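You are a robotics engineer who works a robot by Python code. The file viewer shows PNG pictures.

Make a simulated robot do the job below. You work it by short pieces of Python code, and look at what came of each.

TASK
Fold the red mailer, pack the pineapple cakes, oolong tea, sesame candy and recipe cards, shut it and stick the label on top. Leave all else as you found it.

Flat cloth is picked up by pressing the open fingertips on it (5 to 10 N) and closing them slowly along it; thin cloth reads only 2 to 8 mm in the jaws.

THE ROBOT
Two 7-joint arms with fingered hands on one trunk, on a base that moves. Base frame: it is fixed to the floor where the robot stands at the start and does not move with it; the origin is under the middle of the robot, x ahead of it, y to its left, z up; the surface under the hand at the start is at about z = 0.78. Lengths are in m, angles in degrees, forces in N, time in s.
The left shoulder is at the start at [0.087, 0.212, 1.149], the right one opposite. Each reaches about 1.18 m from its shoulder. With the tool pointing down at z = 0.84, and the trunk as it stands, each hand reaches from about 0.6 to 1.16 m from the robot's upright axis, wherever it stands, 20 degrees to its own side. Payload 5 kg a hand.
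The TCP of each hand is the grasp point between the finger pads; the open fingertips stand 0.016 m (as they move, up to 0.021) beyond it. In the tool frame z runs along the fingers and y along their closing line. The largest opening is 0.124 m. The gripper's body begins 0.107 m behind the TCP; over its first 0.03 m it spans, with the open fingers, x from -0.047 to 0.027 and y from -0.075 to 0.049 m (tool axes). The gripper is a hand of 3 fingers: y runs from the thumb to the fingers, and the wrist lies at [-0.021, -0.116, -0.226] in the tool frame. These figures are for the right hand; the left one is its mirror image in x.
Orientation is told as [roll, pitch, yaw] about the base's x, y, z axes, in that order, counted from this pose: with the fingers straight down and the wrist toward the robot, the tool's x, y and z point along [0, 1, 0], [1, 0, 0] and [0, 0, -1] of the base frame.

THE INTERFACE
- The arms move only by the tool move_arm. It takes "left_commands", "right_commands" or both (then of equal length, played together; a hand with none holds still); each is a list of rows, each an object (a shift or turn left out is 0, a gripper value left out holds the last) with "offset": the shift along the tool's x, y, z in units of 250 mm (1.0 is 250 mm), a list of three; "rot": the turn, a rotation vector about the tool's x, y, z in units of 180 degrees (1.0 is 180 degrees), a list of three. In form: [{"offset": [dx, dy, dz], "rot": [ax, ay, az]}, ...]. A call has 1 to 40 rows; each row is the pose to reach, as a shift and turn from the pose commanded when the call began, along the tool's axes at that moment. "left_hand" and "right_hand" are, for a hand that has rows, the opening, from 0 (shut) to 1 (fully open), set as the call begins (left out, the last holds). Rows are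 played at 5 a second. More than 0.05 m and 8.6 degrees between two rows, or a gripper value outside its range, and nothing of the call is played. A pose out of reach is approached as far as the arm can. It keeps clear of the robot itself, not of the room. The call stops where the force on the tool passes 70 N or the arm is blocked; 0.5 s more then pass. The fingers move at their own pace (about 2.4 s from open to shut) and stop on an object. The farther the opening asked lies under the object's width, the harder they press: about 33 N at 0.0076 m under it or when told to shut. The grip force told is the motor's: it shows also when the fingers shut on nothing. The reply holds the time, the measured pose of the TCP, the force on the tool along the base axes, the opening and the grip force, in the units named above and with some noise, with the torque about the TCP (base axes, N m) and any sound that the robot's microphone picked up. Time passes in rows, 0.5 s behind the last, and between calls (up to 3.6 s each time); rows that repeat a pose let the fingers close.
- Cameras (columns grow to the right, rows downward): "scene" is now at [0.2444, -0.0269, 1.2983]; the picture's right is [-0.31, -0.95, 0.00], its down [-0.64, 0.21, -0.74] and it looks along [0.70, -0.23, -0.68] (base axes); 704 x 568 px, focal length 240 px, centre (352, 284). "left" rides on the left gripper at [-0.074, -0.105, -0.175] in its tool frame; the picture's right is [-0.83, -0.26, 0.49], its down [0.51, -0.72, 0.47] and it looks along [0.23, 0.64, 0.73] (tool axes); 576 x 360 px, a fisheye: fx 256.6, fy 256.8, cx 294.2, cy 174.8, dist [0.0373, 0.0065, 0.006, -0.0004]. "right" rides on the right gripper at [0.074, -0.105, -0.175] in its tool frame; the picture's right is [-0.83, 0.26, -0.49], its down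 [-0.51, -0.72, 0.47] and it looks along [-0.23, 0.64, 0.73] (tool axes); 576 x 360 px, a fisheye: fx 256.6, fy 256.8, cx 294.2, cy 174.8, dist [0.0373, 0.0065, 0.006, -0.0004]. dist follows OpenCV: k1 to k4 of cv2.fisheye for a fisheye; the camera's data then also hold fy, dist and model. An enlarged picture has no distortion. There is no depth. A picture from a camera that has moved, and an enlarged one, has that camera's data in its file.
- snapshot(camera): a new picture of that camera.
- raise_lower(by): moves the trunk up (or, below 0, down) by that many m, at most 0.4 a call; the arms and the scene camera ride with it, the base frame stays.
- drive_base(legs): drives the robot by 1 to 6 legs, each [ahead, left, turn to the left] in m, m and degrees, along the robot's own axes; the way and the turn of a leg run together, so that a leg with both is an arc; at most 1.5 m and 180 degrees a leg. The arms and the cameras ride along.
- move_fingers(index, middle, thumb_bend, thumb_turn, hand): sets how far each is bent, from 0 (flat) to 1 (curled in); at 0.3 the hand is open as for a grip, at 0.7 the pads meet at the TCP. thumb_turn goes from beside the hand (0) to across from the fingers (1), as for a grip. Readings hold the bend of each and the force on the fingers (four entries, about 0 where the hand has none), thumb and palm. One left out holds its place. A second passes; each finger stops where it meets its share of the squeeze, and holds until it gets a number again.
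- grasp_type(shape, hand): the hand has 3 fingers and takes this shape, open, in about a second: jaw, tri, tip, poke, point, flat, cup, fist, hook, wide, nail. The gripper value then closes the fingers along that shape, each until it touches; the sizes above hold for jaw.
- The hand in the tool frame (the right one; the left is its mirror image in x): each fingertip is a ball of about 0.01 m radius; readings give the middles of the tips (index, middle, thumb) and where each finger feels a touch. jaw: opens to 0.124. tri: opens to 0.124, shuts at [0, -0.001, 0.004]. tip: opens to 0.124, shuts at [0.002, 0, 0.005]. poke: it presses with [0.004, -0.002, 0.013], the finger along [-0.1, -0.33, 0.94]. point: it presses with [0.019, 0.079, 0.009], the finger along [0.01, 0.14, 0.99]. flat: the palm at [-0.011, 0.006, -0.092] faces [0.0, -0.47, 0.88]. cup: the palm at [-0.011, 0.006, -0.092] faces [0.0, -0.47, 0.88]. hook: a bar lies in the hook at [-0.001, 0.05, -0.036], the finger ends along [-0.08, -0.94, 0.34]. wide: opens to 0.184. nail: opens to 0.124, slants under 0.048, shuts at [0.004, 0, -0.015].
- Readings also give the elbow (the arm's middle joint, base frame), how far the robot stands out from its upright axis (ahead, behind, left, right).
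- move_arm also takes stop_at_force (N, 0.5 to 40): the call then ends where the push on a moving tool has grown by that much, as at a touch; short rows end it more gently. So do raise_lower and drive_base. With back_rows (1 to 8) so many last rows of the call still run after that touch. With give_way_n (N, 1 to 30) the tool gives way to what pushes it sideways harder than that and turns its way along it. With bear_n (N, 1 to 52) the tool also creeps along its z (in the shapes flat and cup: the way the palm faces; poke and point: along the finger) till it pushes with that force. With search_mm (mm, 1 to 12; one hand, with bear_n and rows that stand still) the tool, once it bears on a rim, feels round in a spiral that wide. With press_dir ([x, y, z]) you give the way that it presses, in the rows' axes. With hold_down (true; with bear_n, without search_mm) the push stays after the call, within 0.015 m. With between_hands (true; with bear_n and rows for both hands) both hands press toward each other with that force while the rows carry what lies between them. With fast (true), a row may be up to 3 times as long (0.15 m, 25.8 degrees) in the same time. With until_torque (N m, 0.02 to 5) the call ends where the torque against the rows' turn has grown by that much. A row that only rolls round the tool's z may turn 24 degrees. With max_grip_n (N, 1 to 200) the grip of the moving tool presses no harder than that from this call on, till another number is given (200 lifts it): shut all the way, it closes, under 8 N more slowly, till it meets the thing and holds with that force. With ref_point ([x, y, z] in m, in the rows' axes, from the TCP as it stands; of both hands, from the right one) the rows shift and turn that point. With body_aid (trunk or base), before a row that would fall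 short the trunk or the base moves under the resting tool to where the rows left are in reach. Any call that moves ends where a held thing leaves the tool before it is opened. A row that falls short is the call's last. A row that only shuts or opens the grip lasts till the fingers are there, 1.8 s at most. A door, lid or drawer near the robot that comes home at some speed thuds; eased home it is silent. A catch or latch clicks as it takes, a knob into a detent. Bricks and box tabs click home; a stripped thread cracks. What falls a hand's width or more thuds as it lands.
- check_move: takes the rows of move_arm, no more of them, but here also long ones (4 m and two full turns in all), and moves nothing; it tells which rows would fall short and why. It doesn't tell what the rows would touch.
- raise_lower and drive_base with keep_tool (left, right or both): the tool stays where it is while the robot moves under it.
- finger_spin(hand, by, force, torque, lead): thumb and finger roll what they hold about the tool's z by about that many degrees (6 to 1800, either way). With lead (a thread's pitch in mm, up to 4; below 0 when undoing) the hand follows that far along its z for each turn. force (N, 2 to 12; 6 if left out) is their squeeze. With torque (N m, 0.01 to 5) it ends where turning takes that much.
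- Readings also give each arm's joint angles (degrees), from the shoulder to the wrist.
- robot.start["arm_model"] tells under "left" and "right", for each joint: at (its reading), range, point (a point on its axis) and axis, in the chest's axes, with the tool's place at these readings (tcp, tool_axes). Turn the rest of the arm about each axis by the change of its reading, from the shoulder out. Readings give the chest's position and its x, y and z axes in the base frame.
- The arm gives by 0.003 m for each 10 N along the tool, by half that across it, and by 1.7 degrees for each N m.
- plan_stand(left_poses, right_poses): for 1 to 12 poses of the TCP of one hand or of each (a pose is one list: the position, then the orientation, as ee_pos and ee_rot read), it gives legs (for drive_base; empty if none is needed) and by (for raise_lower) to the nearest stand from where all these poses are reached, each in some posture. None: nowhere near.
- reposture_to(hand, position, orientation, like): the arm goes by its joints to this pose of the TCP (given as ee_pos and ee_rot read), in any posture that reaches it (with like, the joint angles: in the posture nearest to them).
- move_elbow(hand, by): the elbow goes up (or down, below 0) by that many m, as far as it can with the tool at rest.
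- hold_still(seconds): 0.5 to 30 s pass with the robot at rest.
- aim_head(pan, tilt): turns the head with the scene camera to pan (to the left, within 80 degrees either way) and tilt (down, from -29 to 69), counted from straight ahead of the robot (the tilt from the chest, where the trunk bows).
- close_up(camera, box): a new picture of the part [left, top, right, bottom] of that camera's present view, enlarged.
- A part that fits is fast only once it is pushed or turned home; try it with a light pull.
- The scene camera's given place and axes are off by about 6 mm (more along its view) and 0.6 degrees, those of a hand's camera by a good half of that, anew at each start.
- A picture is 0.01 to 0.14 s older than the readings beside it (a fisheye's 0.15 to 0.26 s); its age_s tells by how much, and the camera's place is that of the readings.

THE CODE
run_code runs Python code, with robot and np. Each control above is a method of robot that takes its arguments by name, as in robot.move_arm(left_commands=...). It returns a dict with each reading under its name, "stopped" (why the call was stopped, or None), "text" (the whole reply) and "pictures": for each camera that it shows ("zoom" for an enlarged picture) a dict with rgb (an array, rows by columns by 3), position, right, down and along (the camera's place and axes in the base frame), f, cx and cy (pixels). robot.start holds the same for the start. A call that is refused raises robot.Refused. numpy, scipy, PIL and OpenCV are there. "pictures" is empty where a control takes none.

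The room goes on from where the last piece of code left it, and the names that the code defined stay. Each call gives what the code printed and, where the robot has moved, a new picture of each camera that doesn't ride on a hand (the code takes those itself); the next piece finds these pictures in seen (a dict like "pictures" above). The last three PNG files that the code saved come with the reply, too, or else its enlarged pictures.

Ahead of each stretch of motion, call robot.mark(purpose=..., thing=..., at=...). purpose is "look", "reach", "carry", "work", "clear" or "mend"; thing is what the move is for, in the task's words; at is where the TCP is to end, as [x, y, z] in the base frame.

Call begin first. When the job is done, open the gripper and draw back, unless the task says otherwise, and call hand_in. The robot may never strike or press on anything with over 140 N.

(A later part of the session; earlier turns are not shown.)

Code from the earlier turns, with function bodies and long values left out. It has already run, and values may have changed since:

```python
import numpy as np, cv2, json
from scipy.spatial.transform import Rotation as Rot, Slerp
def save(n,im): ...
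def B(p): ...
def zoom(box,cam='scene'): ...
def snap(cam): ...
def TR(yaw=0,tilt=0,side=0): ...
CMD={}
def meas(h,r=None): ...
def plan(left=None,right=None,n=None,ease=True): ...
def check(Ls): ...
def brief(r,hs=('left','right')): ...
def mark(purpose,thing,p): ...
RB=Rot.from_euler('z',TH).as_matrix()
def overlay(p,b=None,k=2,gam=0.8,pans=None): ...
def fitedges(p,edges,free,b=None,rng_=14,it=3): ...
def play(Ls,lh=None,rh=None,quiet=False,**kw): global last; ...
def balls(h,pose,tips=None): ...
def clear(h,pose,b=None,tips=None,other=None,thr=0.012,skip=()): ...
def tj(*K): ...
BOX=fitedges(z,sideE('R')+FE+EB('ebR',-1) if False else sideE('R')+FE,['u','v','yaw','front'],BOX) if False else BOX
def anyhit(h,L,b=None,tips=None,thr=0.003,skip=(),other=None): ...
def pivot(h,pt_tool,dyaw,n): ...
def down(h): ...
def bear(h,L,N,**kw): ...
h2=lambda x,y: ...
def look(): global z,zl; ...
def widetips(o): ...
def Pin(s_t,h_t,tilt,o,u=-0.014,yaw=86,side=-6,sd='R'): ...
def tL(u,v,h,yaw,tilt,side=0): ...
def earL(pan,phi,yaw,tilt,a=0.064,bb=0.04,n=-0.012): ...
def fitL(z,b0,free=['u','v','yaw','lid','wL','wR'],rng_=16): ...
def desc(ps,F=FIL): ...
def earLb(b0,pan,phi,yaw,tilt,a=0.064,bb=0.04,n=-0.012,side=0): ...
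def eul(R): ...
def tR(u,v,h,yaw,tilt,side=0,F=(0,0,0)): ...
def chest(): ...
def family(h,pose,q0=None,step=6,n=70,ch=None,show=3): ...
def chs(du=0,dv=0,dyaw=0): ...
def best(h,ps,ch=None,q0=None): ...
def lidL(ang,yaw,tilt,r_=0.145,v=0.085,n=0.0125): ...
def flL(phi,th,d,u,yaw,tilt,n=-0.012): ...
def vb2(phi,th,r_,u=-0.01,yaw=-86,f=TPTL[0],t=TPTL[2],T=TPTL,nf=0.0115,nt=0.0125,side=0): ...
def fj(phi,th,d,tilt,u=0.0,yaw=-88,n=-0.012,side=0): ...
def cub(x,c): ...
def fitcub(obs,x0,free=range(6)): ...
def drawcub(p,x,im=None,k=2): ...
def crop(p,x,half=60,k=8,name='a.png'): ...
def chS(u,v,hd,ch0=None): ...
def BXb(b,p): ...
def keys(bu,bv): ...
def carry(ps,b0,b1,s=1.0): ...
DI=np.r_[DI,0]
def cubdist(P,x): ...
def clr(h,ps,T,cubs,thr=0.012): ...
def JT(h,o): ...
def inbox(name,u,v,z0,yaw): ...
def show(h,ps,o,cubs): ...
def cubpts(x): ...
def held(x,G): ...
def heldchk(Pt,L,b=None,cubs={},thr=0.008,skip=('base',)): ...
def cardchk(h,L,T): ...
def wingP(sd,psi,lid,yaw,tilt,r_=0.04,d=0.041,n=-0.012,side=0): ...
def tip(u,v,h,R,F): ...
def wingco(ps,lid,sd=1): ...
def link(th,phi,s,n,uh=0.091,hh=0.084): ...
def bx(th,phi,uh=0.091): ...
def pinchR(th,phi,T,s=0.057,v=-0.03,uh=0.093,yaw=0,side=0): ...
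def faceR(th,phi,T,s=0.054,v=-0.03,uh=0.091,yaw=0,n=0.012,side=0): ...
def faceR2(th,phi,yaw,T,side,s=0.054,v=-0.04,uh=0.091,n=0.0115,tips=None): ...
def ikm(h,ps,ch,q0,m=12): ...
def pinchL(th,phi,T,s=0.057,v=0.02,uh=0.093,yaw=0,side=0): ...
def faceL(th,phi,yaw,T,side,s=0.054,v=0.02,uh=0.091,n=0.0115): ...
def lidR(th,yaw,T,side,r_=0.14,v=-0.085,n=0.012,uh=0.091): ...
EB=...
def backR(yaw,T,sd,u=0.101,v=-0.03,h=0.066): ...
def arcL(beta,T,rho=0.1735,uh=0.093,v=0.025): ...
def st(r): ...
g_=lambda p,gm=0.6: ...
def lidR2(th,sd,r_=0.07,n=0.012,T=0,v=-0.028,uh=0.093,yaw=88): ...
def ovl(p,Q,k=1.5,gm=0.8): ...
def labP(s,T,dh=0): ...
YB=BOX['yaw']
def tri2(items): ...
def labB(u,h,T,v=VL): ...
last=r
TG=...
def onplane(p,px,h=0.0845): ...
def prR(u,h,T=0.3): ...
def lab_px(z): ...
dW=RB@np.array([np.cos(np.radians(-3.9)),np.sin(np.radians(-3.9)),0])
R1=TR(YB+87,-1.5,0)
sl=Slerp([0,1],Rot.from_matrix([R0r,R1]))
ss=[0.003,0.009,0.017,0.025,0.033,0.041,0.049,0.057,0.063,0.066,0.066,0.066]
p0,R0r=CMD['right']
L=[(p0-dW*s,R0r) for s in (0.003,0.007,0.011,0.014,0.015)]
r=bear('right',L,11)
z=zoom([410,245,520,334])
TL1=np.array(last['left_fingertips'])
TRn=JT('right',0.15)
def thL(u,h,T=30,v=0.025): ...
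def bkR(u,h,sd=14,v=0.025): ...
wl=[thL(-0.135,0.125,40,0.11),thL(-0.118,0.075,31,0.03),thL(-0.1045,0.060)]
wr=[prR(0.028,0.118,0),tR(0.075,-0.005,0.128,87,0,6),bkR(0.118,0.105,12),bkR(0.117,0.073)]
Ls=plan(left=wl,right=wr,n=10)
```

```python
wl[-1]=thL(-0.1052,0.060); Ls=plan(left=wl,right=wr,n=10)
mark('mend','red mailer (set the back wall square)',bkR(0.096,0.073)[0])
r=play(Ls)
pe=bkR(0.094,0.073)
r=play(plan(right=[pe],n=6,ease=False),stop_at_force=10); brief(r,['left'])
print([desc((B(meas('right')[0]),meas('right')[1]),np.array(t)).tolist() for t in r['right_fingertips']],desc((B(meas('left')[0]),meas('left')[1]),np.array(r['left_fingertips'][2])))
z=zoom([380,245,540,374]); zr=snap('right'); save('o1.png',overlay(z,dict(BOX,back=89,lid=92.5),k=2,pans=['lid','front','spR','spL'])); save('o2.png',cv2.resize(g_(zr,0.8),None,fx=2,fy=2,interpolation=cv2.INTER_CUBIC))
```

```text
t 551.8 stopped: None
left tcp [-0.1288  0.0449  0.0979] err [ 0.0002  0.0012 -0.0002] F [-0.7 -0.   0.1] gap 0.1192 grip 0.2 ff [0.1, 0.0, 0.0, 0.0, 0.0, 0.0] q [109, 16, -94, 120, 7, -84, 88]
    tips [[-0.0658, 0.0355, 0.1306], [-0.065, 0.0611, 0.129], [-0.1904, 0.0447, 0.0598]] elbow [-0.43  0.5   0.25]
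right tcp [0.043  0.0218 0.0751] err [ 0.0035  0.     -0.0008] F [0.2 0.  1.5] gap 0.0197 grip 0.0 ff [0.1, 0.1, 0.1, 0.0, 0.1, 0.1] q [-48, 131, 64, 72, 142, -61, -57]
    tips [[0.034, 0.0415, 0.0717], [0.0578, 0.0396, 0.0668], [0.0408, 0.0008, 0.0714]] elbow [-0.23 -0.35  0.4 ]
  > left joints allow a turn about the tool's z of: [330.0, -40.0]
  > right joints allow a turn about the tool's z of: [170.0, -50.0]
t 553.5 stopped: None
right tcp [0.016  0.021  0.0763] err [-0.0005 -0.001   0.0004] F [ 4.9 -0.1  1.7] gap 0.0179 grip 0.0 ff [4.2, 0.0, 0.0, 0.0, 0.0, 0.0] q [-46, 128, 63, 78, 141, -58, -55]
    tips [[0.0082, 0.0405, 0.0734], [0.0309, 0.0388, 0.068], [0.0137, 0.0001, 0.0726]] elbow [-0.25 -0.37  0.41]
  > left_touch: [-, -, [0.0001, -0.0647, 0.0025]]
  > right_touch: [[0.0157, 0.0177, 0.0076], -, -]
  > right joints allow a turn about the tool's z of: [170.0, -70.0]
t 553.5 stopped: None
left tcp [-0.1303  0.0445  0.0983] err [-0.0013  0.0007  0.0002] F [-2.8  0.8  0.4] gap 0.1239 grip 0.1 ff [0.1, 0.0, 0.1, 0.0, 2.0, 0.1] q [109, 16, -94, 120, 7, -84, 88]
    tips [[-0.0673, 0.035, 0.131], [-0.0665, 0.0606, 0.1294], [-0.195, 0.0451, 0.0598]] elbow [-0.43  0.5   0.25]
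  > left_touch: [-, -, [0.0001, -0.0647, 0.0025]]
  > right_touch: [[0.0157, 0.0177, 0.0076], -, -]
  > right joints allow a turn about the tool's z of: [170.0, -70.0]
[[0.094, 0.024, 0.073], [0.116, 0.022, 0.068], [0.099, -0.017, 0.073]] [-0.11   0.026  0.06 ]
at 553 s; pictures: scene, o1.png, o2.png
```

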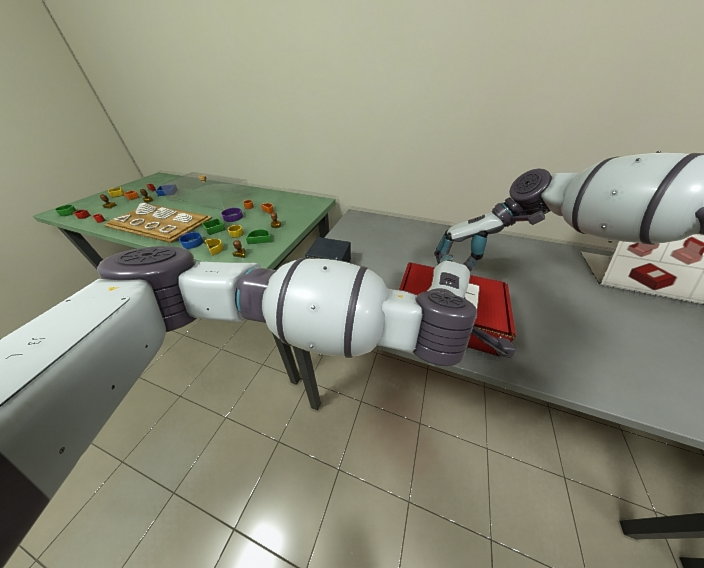

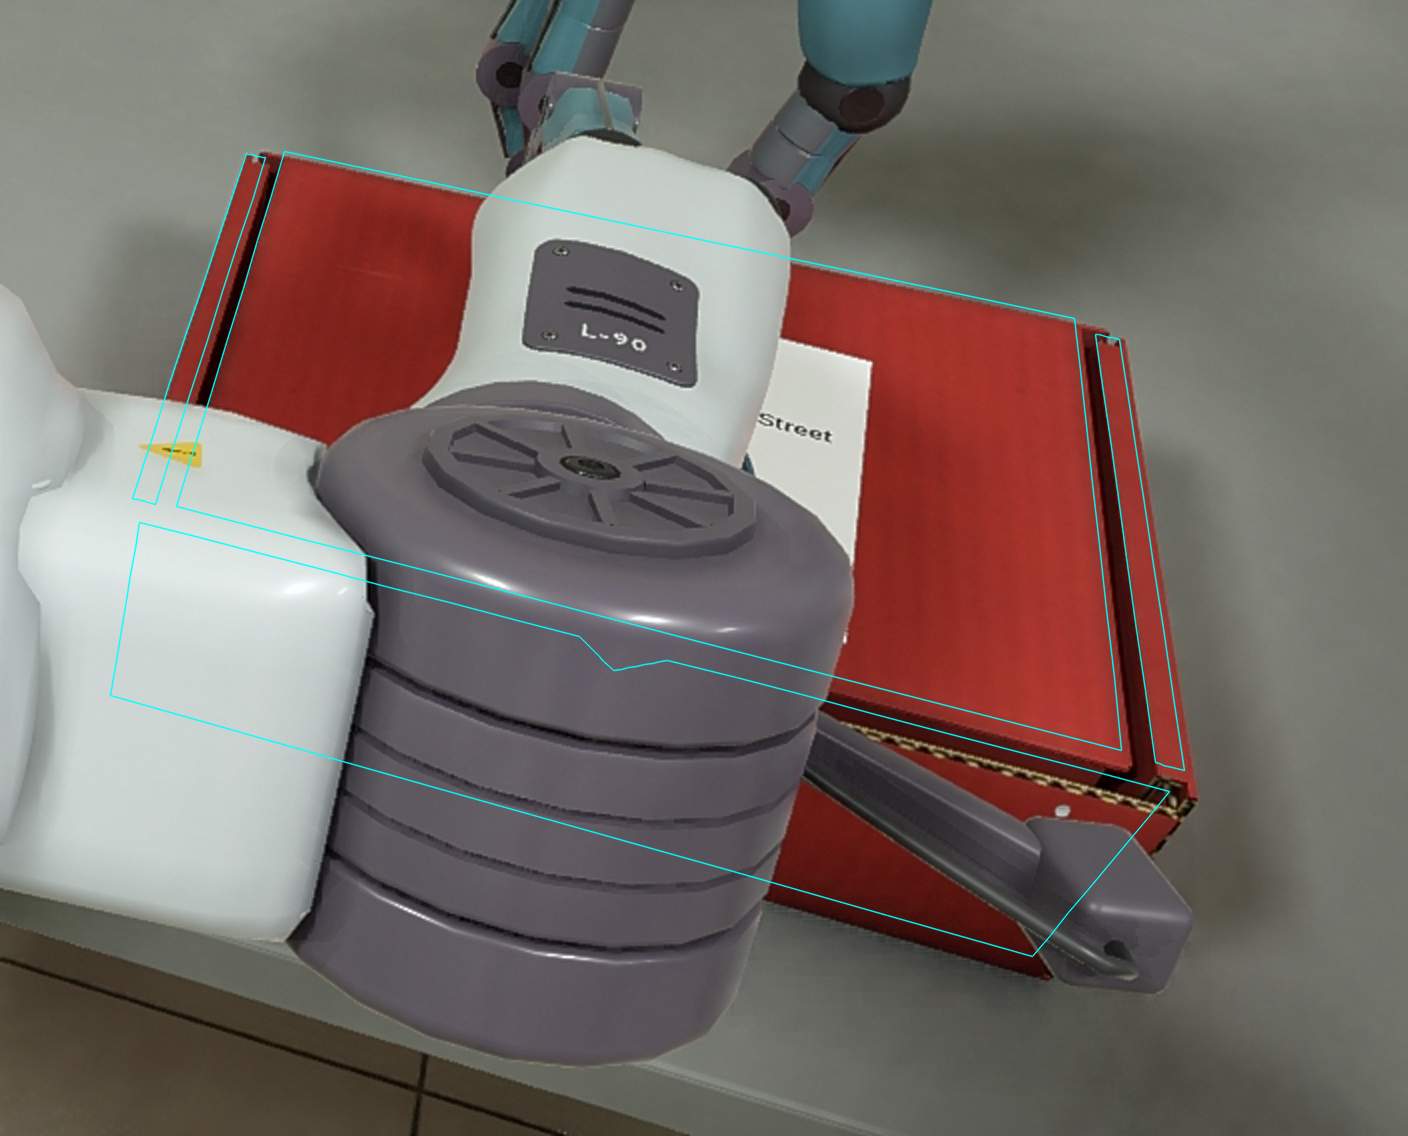

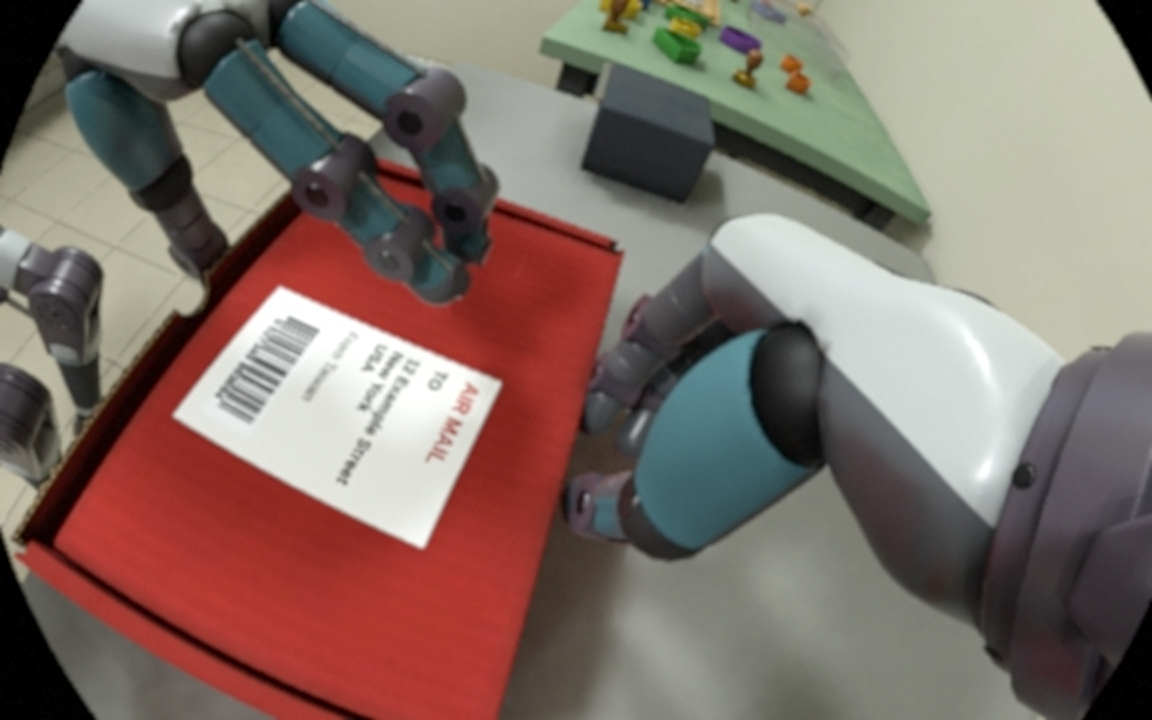

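```python
pe=thL(-0.095,0.060)
mark('mend','red mailer (set the back wall square)',pe[0])
r=play(plan(left=[pe],n=4,ease=False),stop_at_force=6); brief(r,['right'])
print([desc((B(meas('right')[0]),meas('right')[1]),np.array(t)).tolist() for t in r['right_fingertips']],desc((B(meas('left')[0]),meas('left')[1]),np.array(r['left_fingertips'][2])))
z=zoom([480,260,540,360]); save('o1.png',cv2.resize(g_(z,0.7),None,fx=1.6,fy=1.6,interpolation=cv2.INTER_CUBIC)); zr=snap('right'); save('o2.png',cv2.resize(g_(zr,0.8),None,fx=2,fy=2,interpolation=cv2.INTER_CUBIC))
```

```text
t 554.8 stopped: None
left tcp [-0.1209  0.0445  0.0978] err [-0.0021  0.0008 -0.0003] F [-5.7  0.7  0.7] gap 0.1239 grip 0.0 ff [0.0, 0.0, 0.0, 0.0, 5.4, 0.1] q [109, 16, -94, 118, 8, -83, 87]
    tips [[-0.0577, 0.0349, 0.1302], [-0.0569, 0.0605, 0.1286], [-0.1858, 0.0452, 0.0596]] elbow [-0.42  0.5   0.25]
  > left_touch: [-, -, [-0.0003, -0.0667, 0.0058]]
  > right_touch: [[0.0149, 0.0187, 0.0067], -, -]
  > left joints allow a turn about the tool's z of: [340.0, -80.0]
t 554.8 stopped: None
right tcp [0.0161 0.0209 0.0759] err [-0.0004 -0.0011  0.    ] F [ 4.1 -0.8 -0.1] gap 0.0194 grip 0.0 ff [4.4, 0.0, 0.1, 0.0, 0.0, 0.1] q [-46, 128, 63, 78, 141, -58, -55]
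    tips [[0.0091, 0.0395, 0.074], [0.031, 0.0387, 0.0676], [0.0138, -0.0001, 0.0722]] elbow [-0.25 -0.37  0.41]
  > left_touch: [-, -, [-0.0003, -0.0667, 0.0058]]
  > right_touch: [[0.0149, 0.0187, 0.0067], -, -]
  > left joints allow a turn about the tool's z of: [340.0, -80.0]
[[0.094, 0.023, 0.074], [0.116, 0.022, 0.068], [0.1, -0.017, 0.072]] [-0.101  0.026  0.06 ]
at 555 s; pictures: scene, o1.png, o2.png
```

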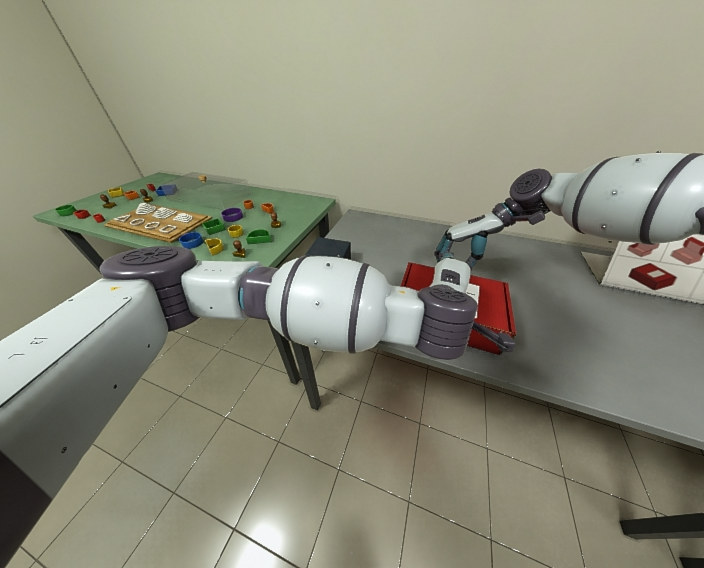

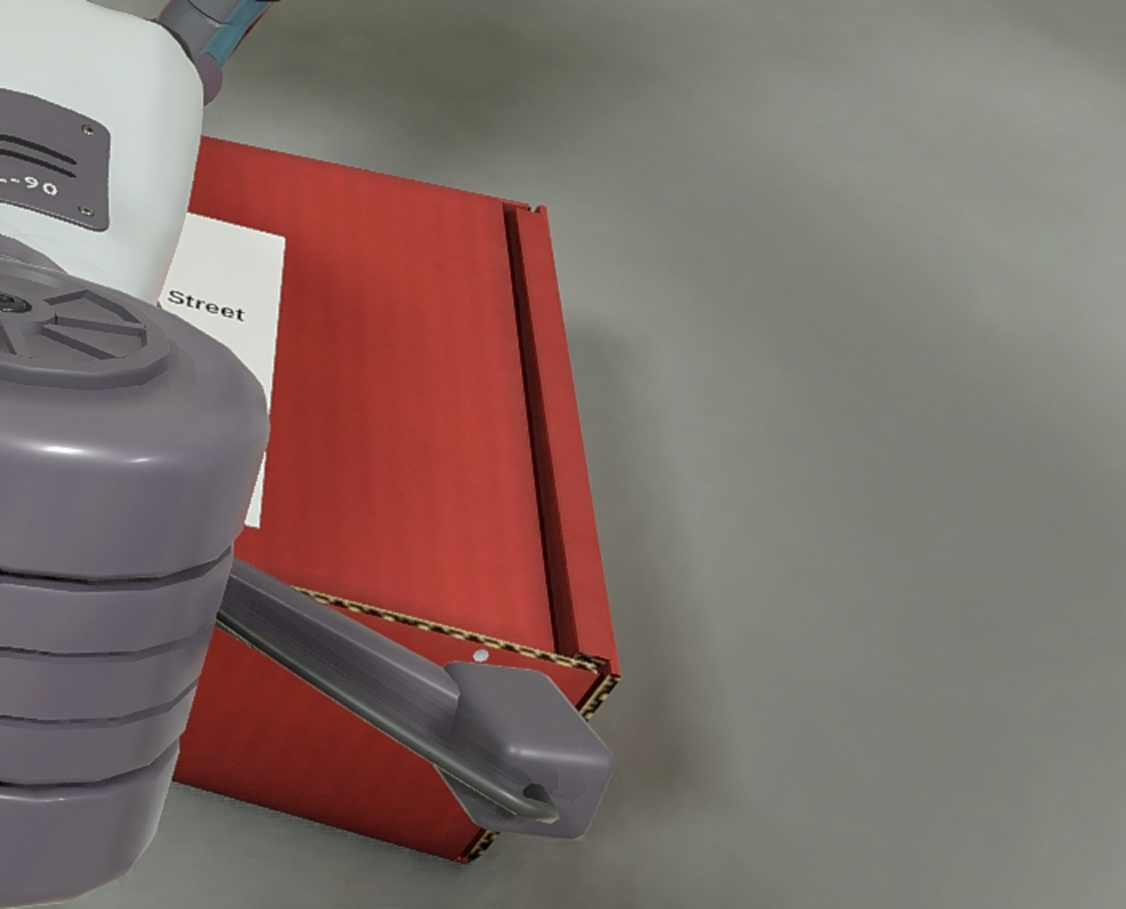

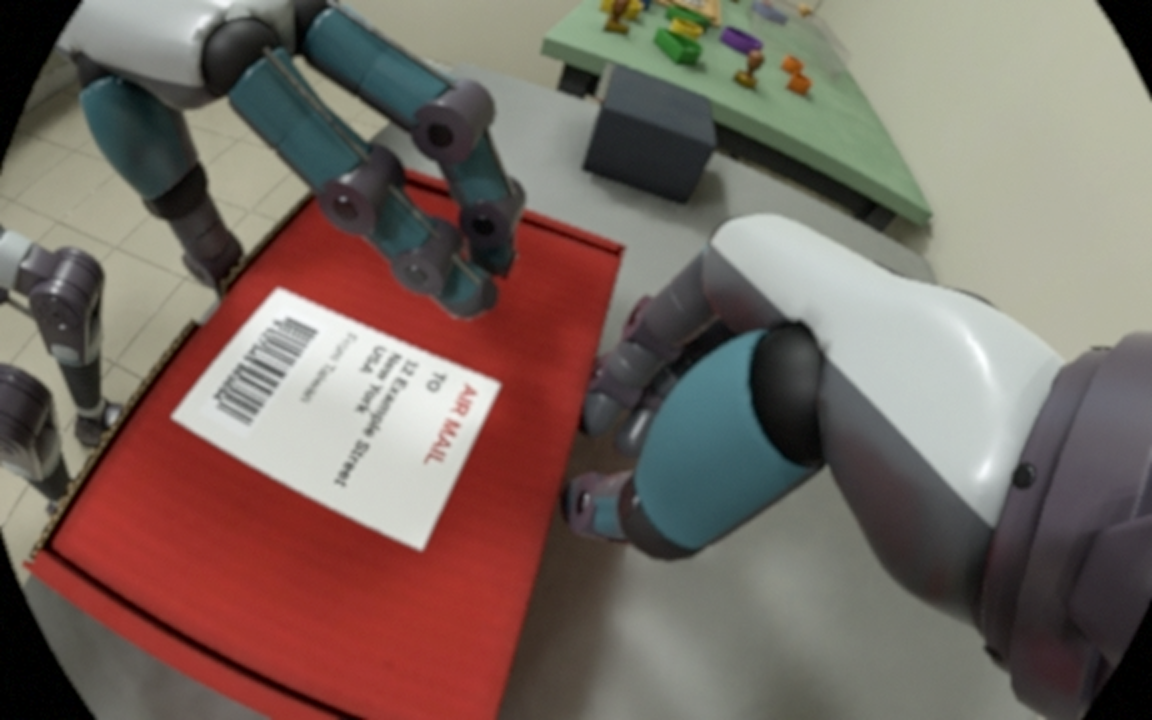

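```python
BOX.update(back=90,lid=91.5,tuck=87,front=90)
wl=[thL(-0.122,0.064),thL(-0.135,0.11,36,0.07),tR(-0.10,0.24,0.22,0,45)]
wr=[bkR(0.116,0.078),bkR(0.122,0.125,12,0.01),tR(0.08,-0.13,0.22,88,0,5),tR(0.0,-0.27,0.25,88,0,0)]
Ls=plan(left=wl,right=wr,n=14)
for i in range(len(Ls['left'])):
    pl=(B(Ls['left'][i][0]),Ls['left'][i][1]); pr=(B(Ls['right'][i][0]),Ls['right'][i][1]); Tn=JT('right',min(1,0.15+0.14*(i+1)))
    c1=clear('left',pl,BOX,None,other=balls('right',pr,Tn),thr=0.012); c2=clear('right',pr,BOX,Tn,thr=0.008)
    if c1 or c2: print(i,'L',c1,'| R',c2)
t=check(Ls); assert t.startswith('every'),t
mark('clear','red mailer',wr[-1][0])
r=play(Ls,rh=1.0)
r=robot.hold_still(seconds=3); last=r
z=zoom([380,245,540,374]); b0=fitedges(z,[EB[0],EB[3],EB[4],('lid',(0.171,-0.11),(0.171,0.08))],['u','v','yaw'],BOX,rng_=16)
save('o1.png',cv2.resize(g_(z,0.8),None,fx=2,fy=2,interpolation=cv2.INTER_CUBIC))
zr=snap('right'); save('o2.png',cv2.resize(g_(zr,0.8),None,fx=2,fy=2,interpolation=cv2.INTER_CUBIC)); zl=snap('left'); save('o3.png',cv2.resize(g_(zl,0.8),None,fx=2,fy=2,interpolation=cv2.INTER_CUBIC))
```

```text
0 L thumbtip-front 11 | R 
t 558.2 stopped: None
left tcp [-0.1848  0.2593  0.2222] err [-0.0017  0.0005  0.0022] F [-1.6 -0.1 -0.3] gap 0.1235 grip 0.1 ff [0.0, 0.0, 0.0, 0.0, 0.1, 0.0] q [115, 49, -91, 138, -1, -69, 88]
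    tips [[-0.1325, 0.2496, 0.2702], [-0.1312, 0.2751, 0.2688], [-0.2342, 0.2597, 0.1696]] elbow [-0.61  0.68  0.31]
right tcp [-0.0886 -0.2523  0.2519] err [-0.0001 -0.0001  0.0019] F [0.7 0.4 0.6] gap 0.1181 grip 0.1 ff [0.0, 0.1, 0.0, 0.1, 0.0, 0.1] q [-18, 93, 64, 100, 124, -79, -54]
    tips [[-0.0945, -0.1798, 0.2472], [-0.07, -0.1823, 0.2459], [-0.0918, -0.3253, 0.2499]] elbow [-0.45 -0.58  0.39]
  > left joints allow a turn about the tool's z of: [90.0, -60.0]
  > right joints allow a turn about the tool's z of: [210.0, -130.0]
{'u': -0.0837, 'v': 0.0167, 'yaw': 0.124} 27 of 36 med px 0.51
at 564 s; pictures: scene, o1.png, o2.png, o3.png
```

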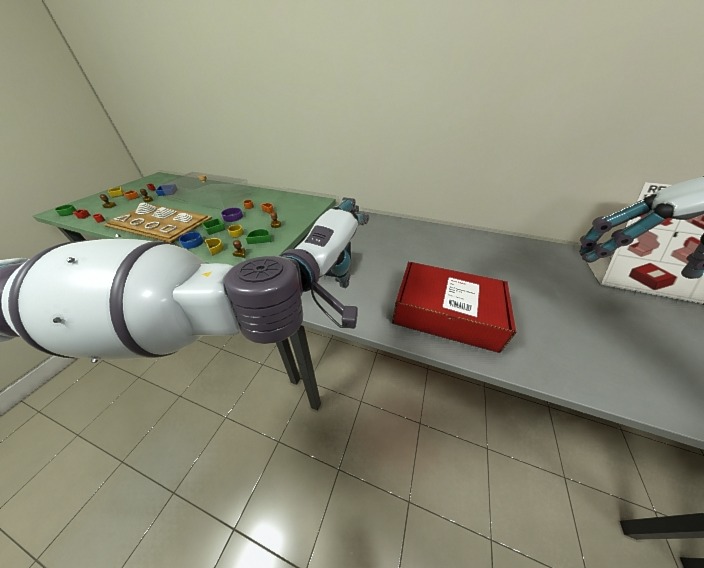

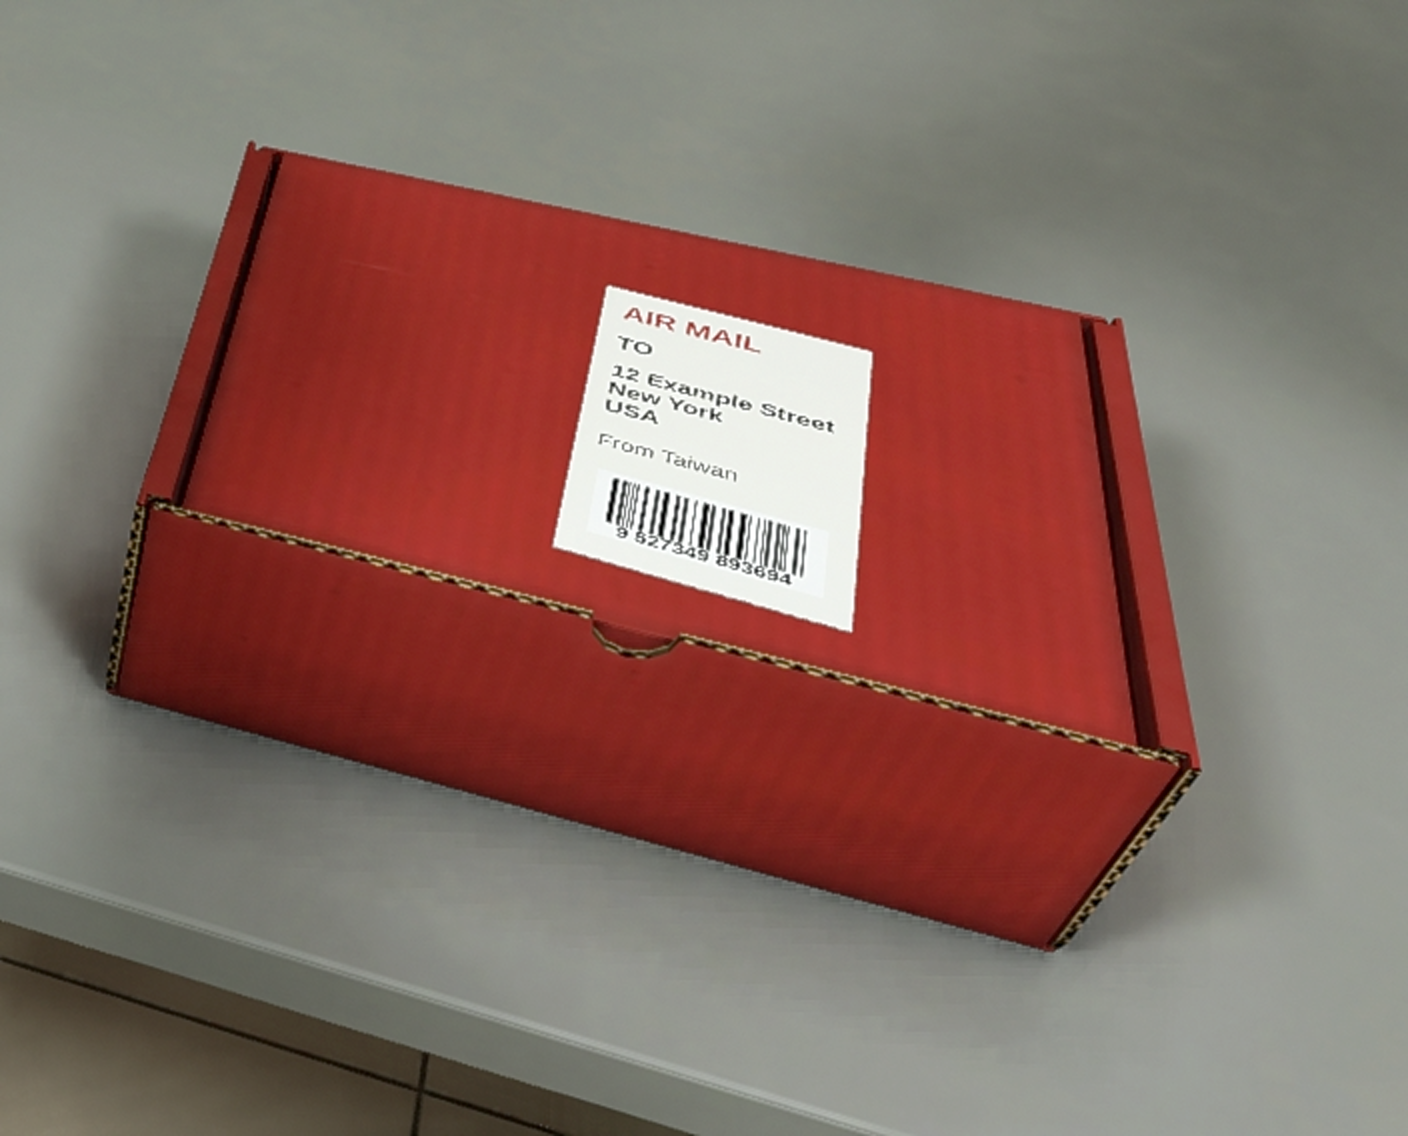

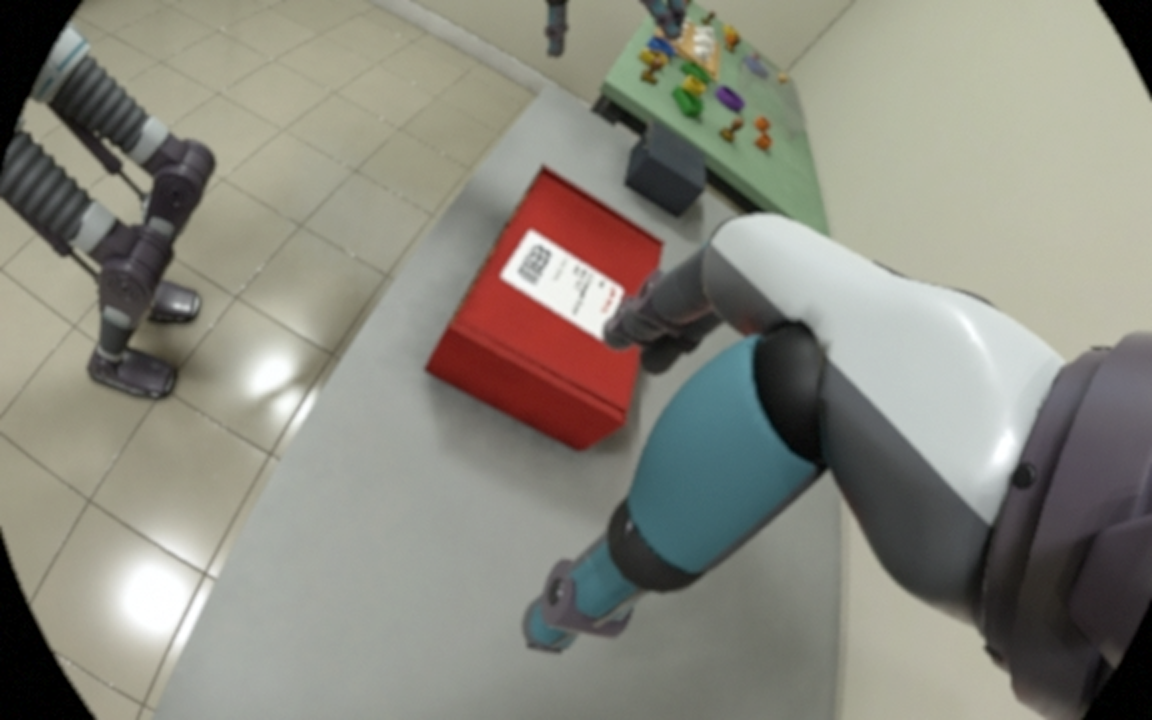

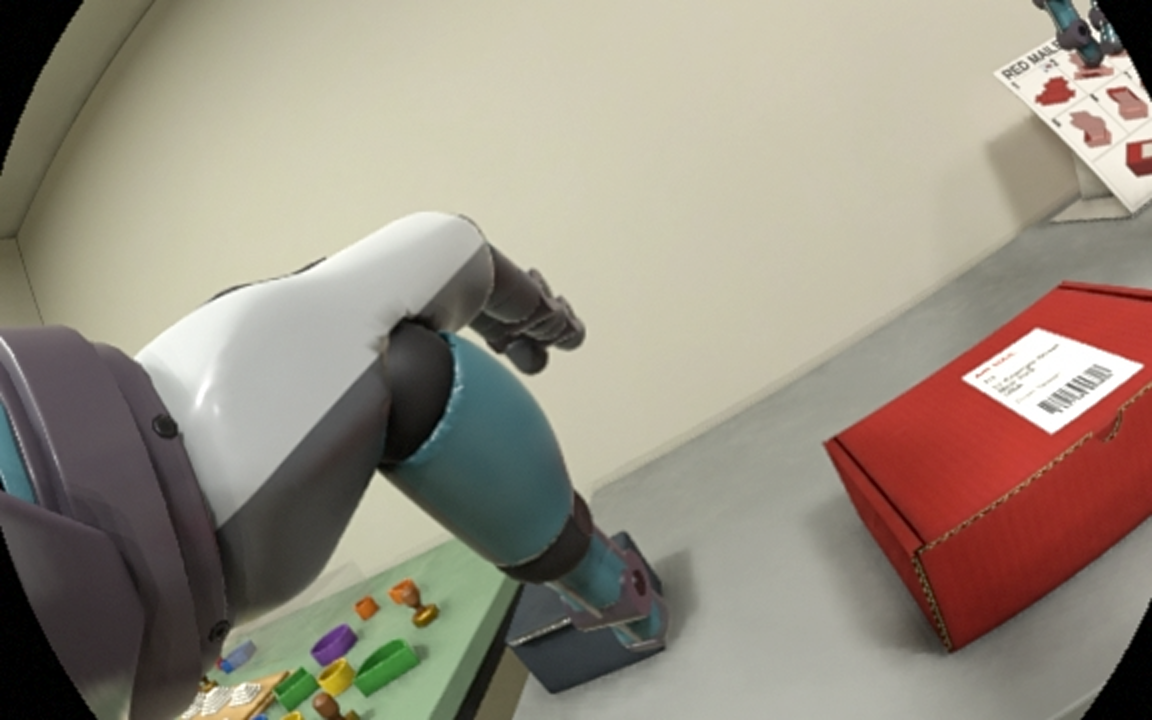

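```python
BOX.update(u=b0['u'],v=b0['v'],yaw=b0['yaw'])
C=np.array([onplane(z,h2(*p),0.084) for p in ((553,546),(853,632),(873,352),(607,285))]); d=(C[2]+C[3]-C[0]-C[1])/2
print(np.round(C,4),'centre',np.round(C.mean(0),4),'yaw',np.degrees(np.arctan2(d[1],d[0])))
r=robot.hold_still(seconds=10); last=r
z2=zoom([380,245,540,374]); df=np.abs(cv2.GaussianBlur(z2['rgb'].astype(float),(0,0),1.5)-cv2.GaussianBlur(z['rgb'].astype(float),(0,0),1.5)).max(2); print('max diff',df.max(),(df>40).sum())
zd=zoom([295,50,375,120],'right')
Q=Rot.from_euler('z',DI[2],degrees=True).as_matrix(); DC=np.array([Q@[a*DI[3]/2,b_*DI[4]/2,DI[5]]+[DI[0],DI[1],0] for a,b_ in ((-1,-1),(1,-1),(1,1),(-1,1))])
save('o1.png',z2['rgb']); save('o2.png',ovl(zd,DC,k=1))
```

```text
[[-0.0641  0.0225  0.084 ]
 [-0.0689 -0.0535  0.084 ]
 [ 0.0483 -0.0616  0.084 ]
 [ 0.0534  0.015   0.084 ]] centre [-0.0079 -0.0194  0.084 ] yaw -3.8056828782905296
max diff 3.4112324454982215 0
at 576 s; pictures: scene, o1.png, o2.png
```

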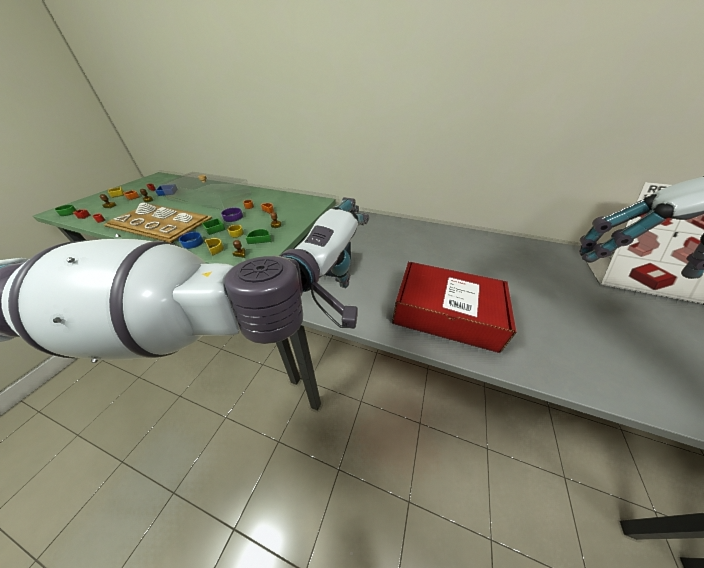

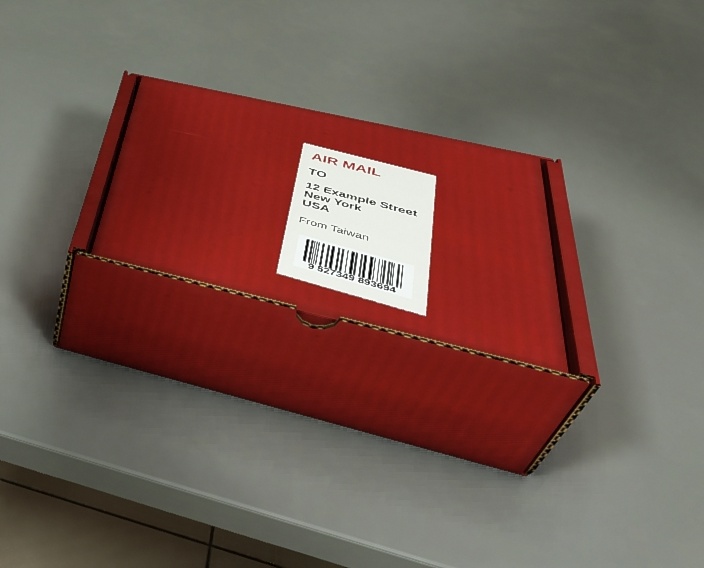

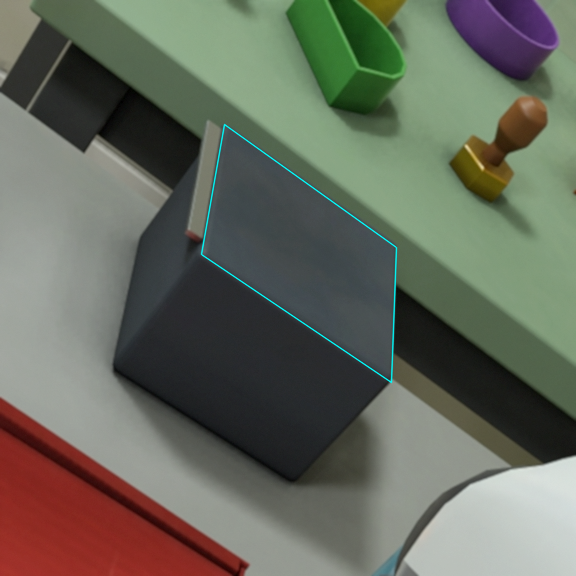

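Request:
hand_in()

```text
Handed in.
```

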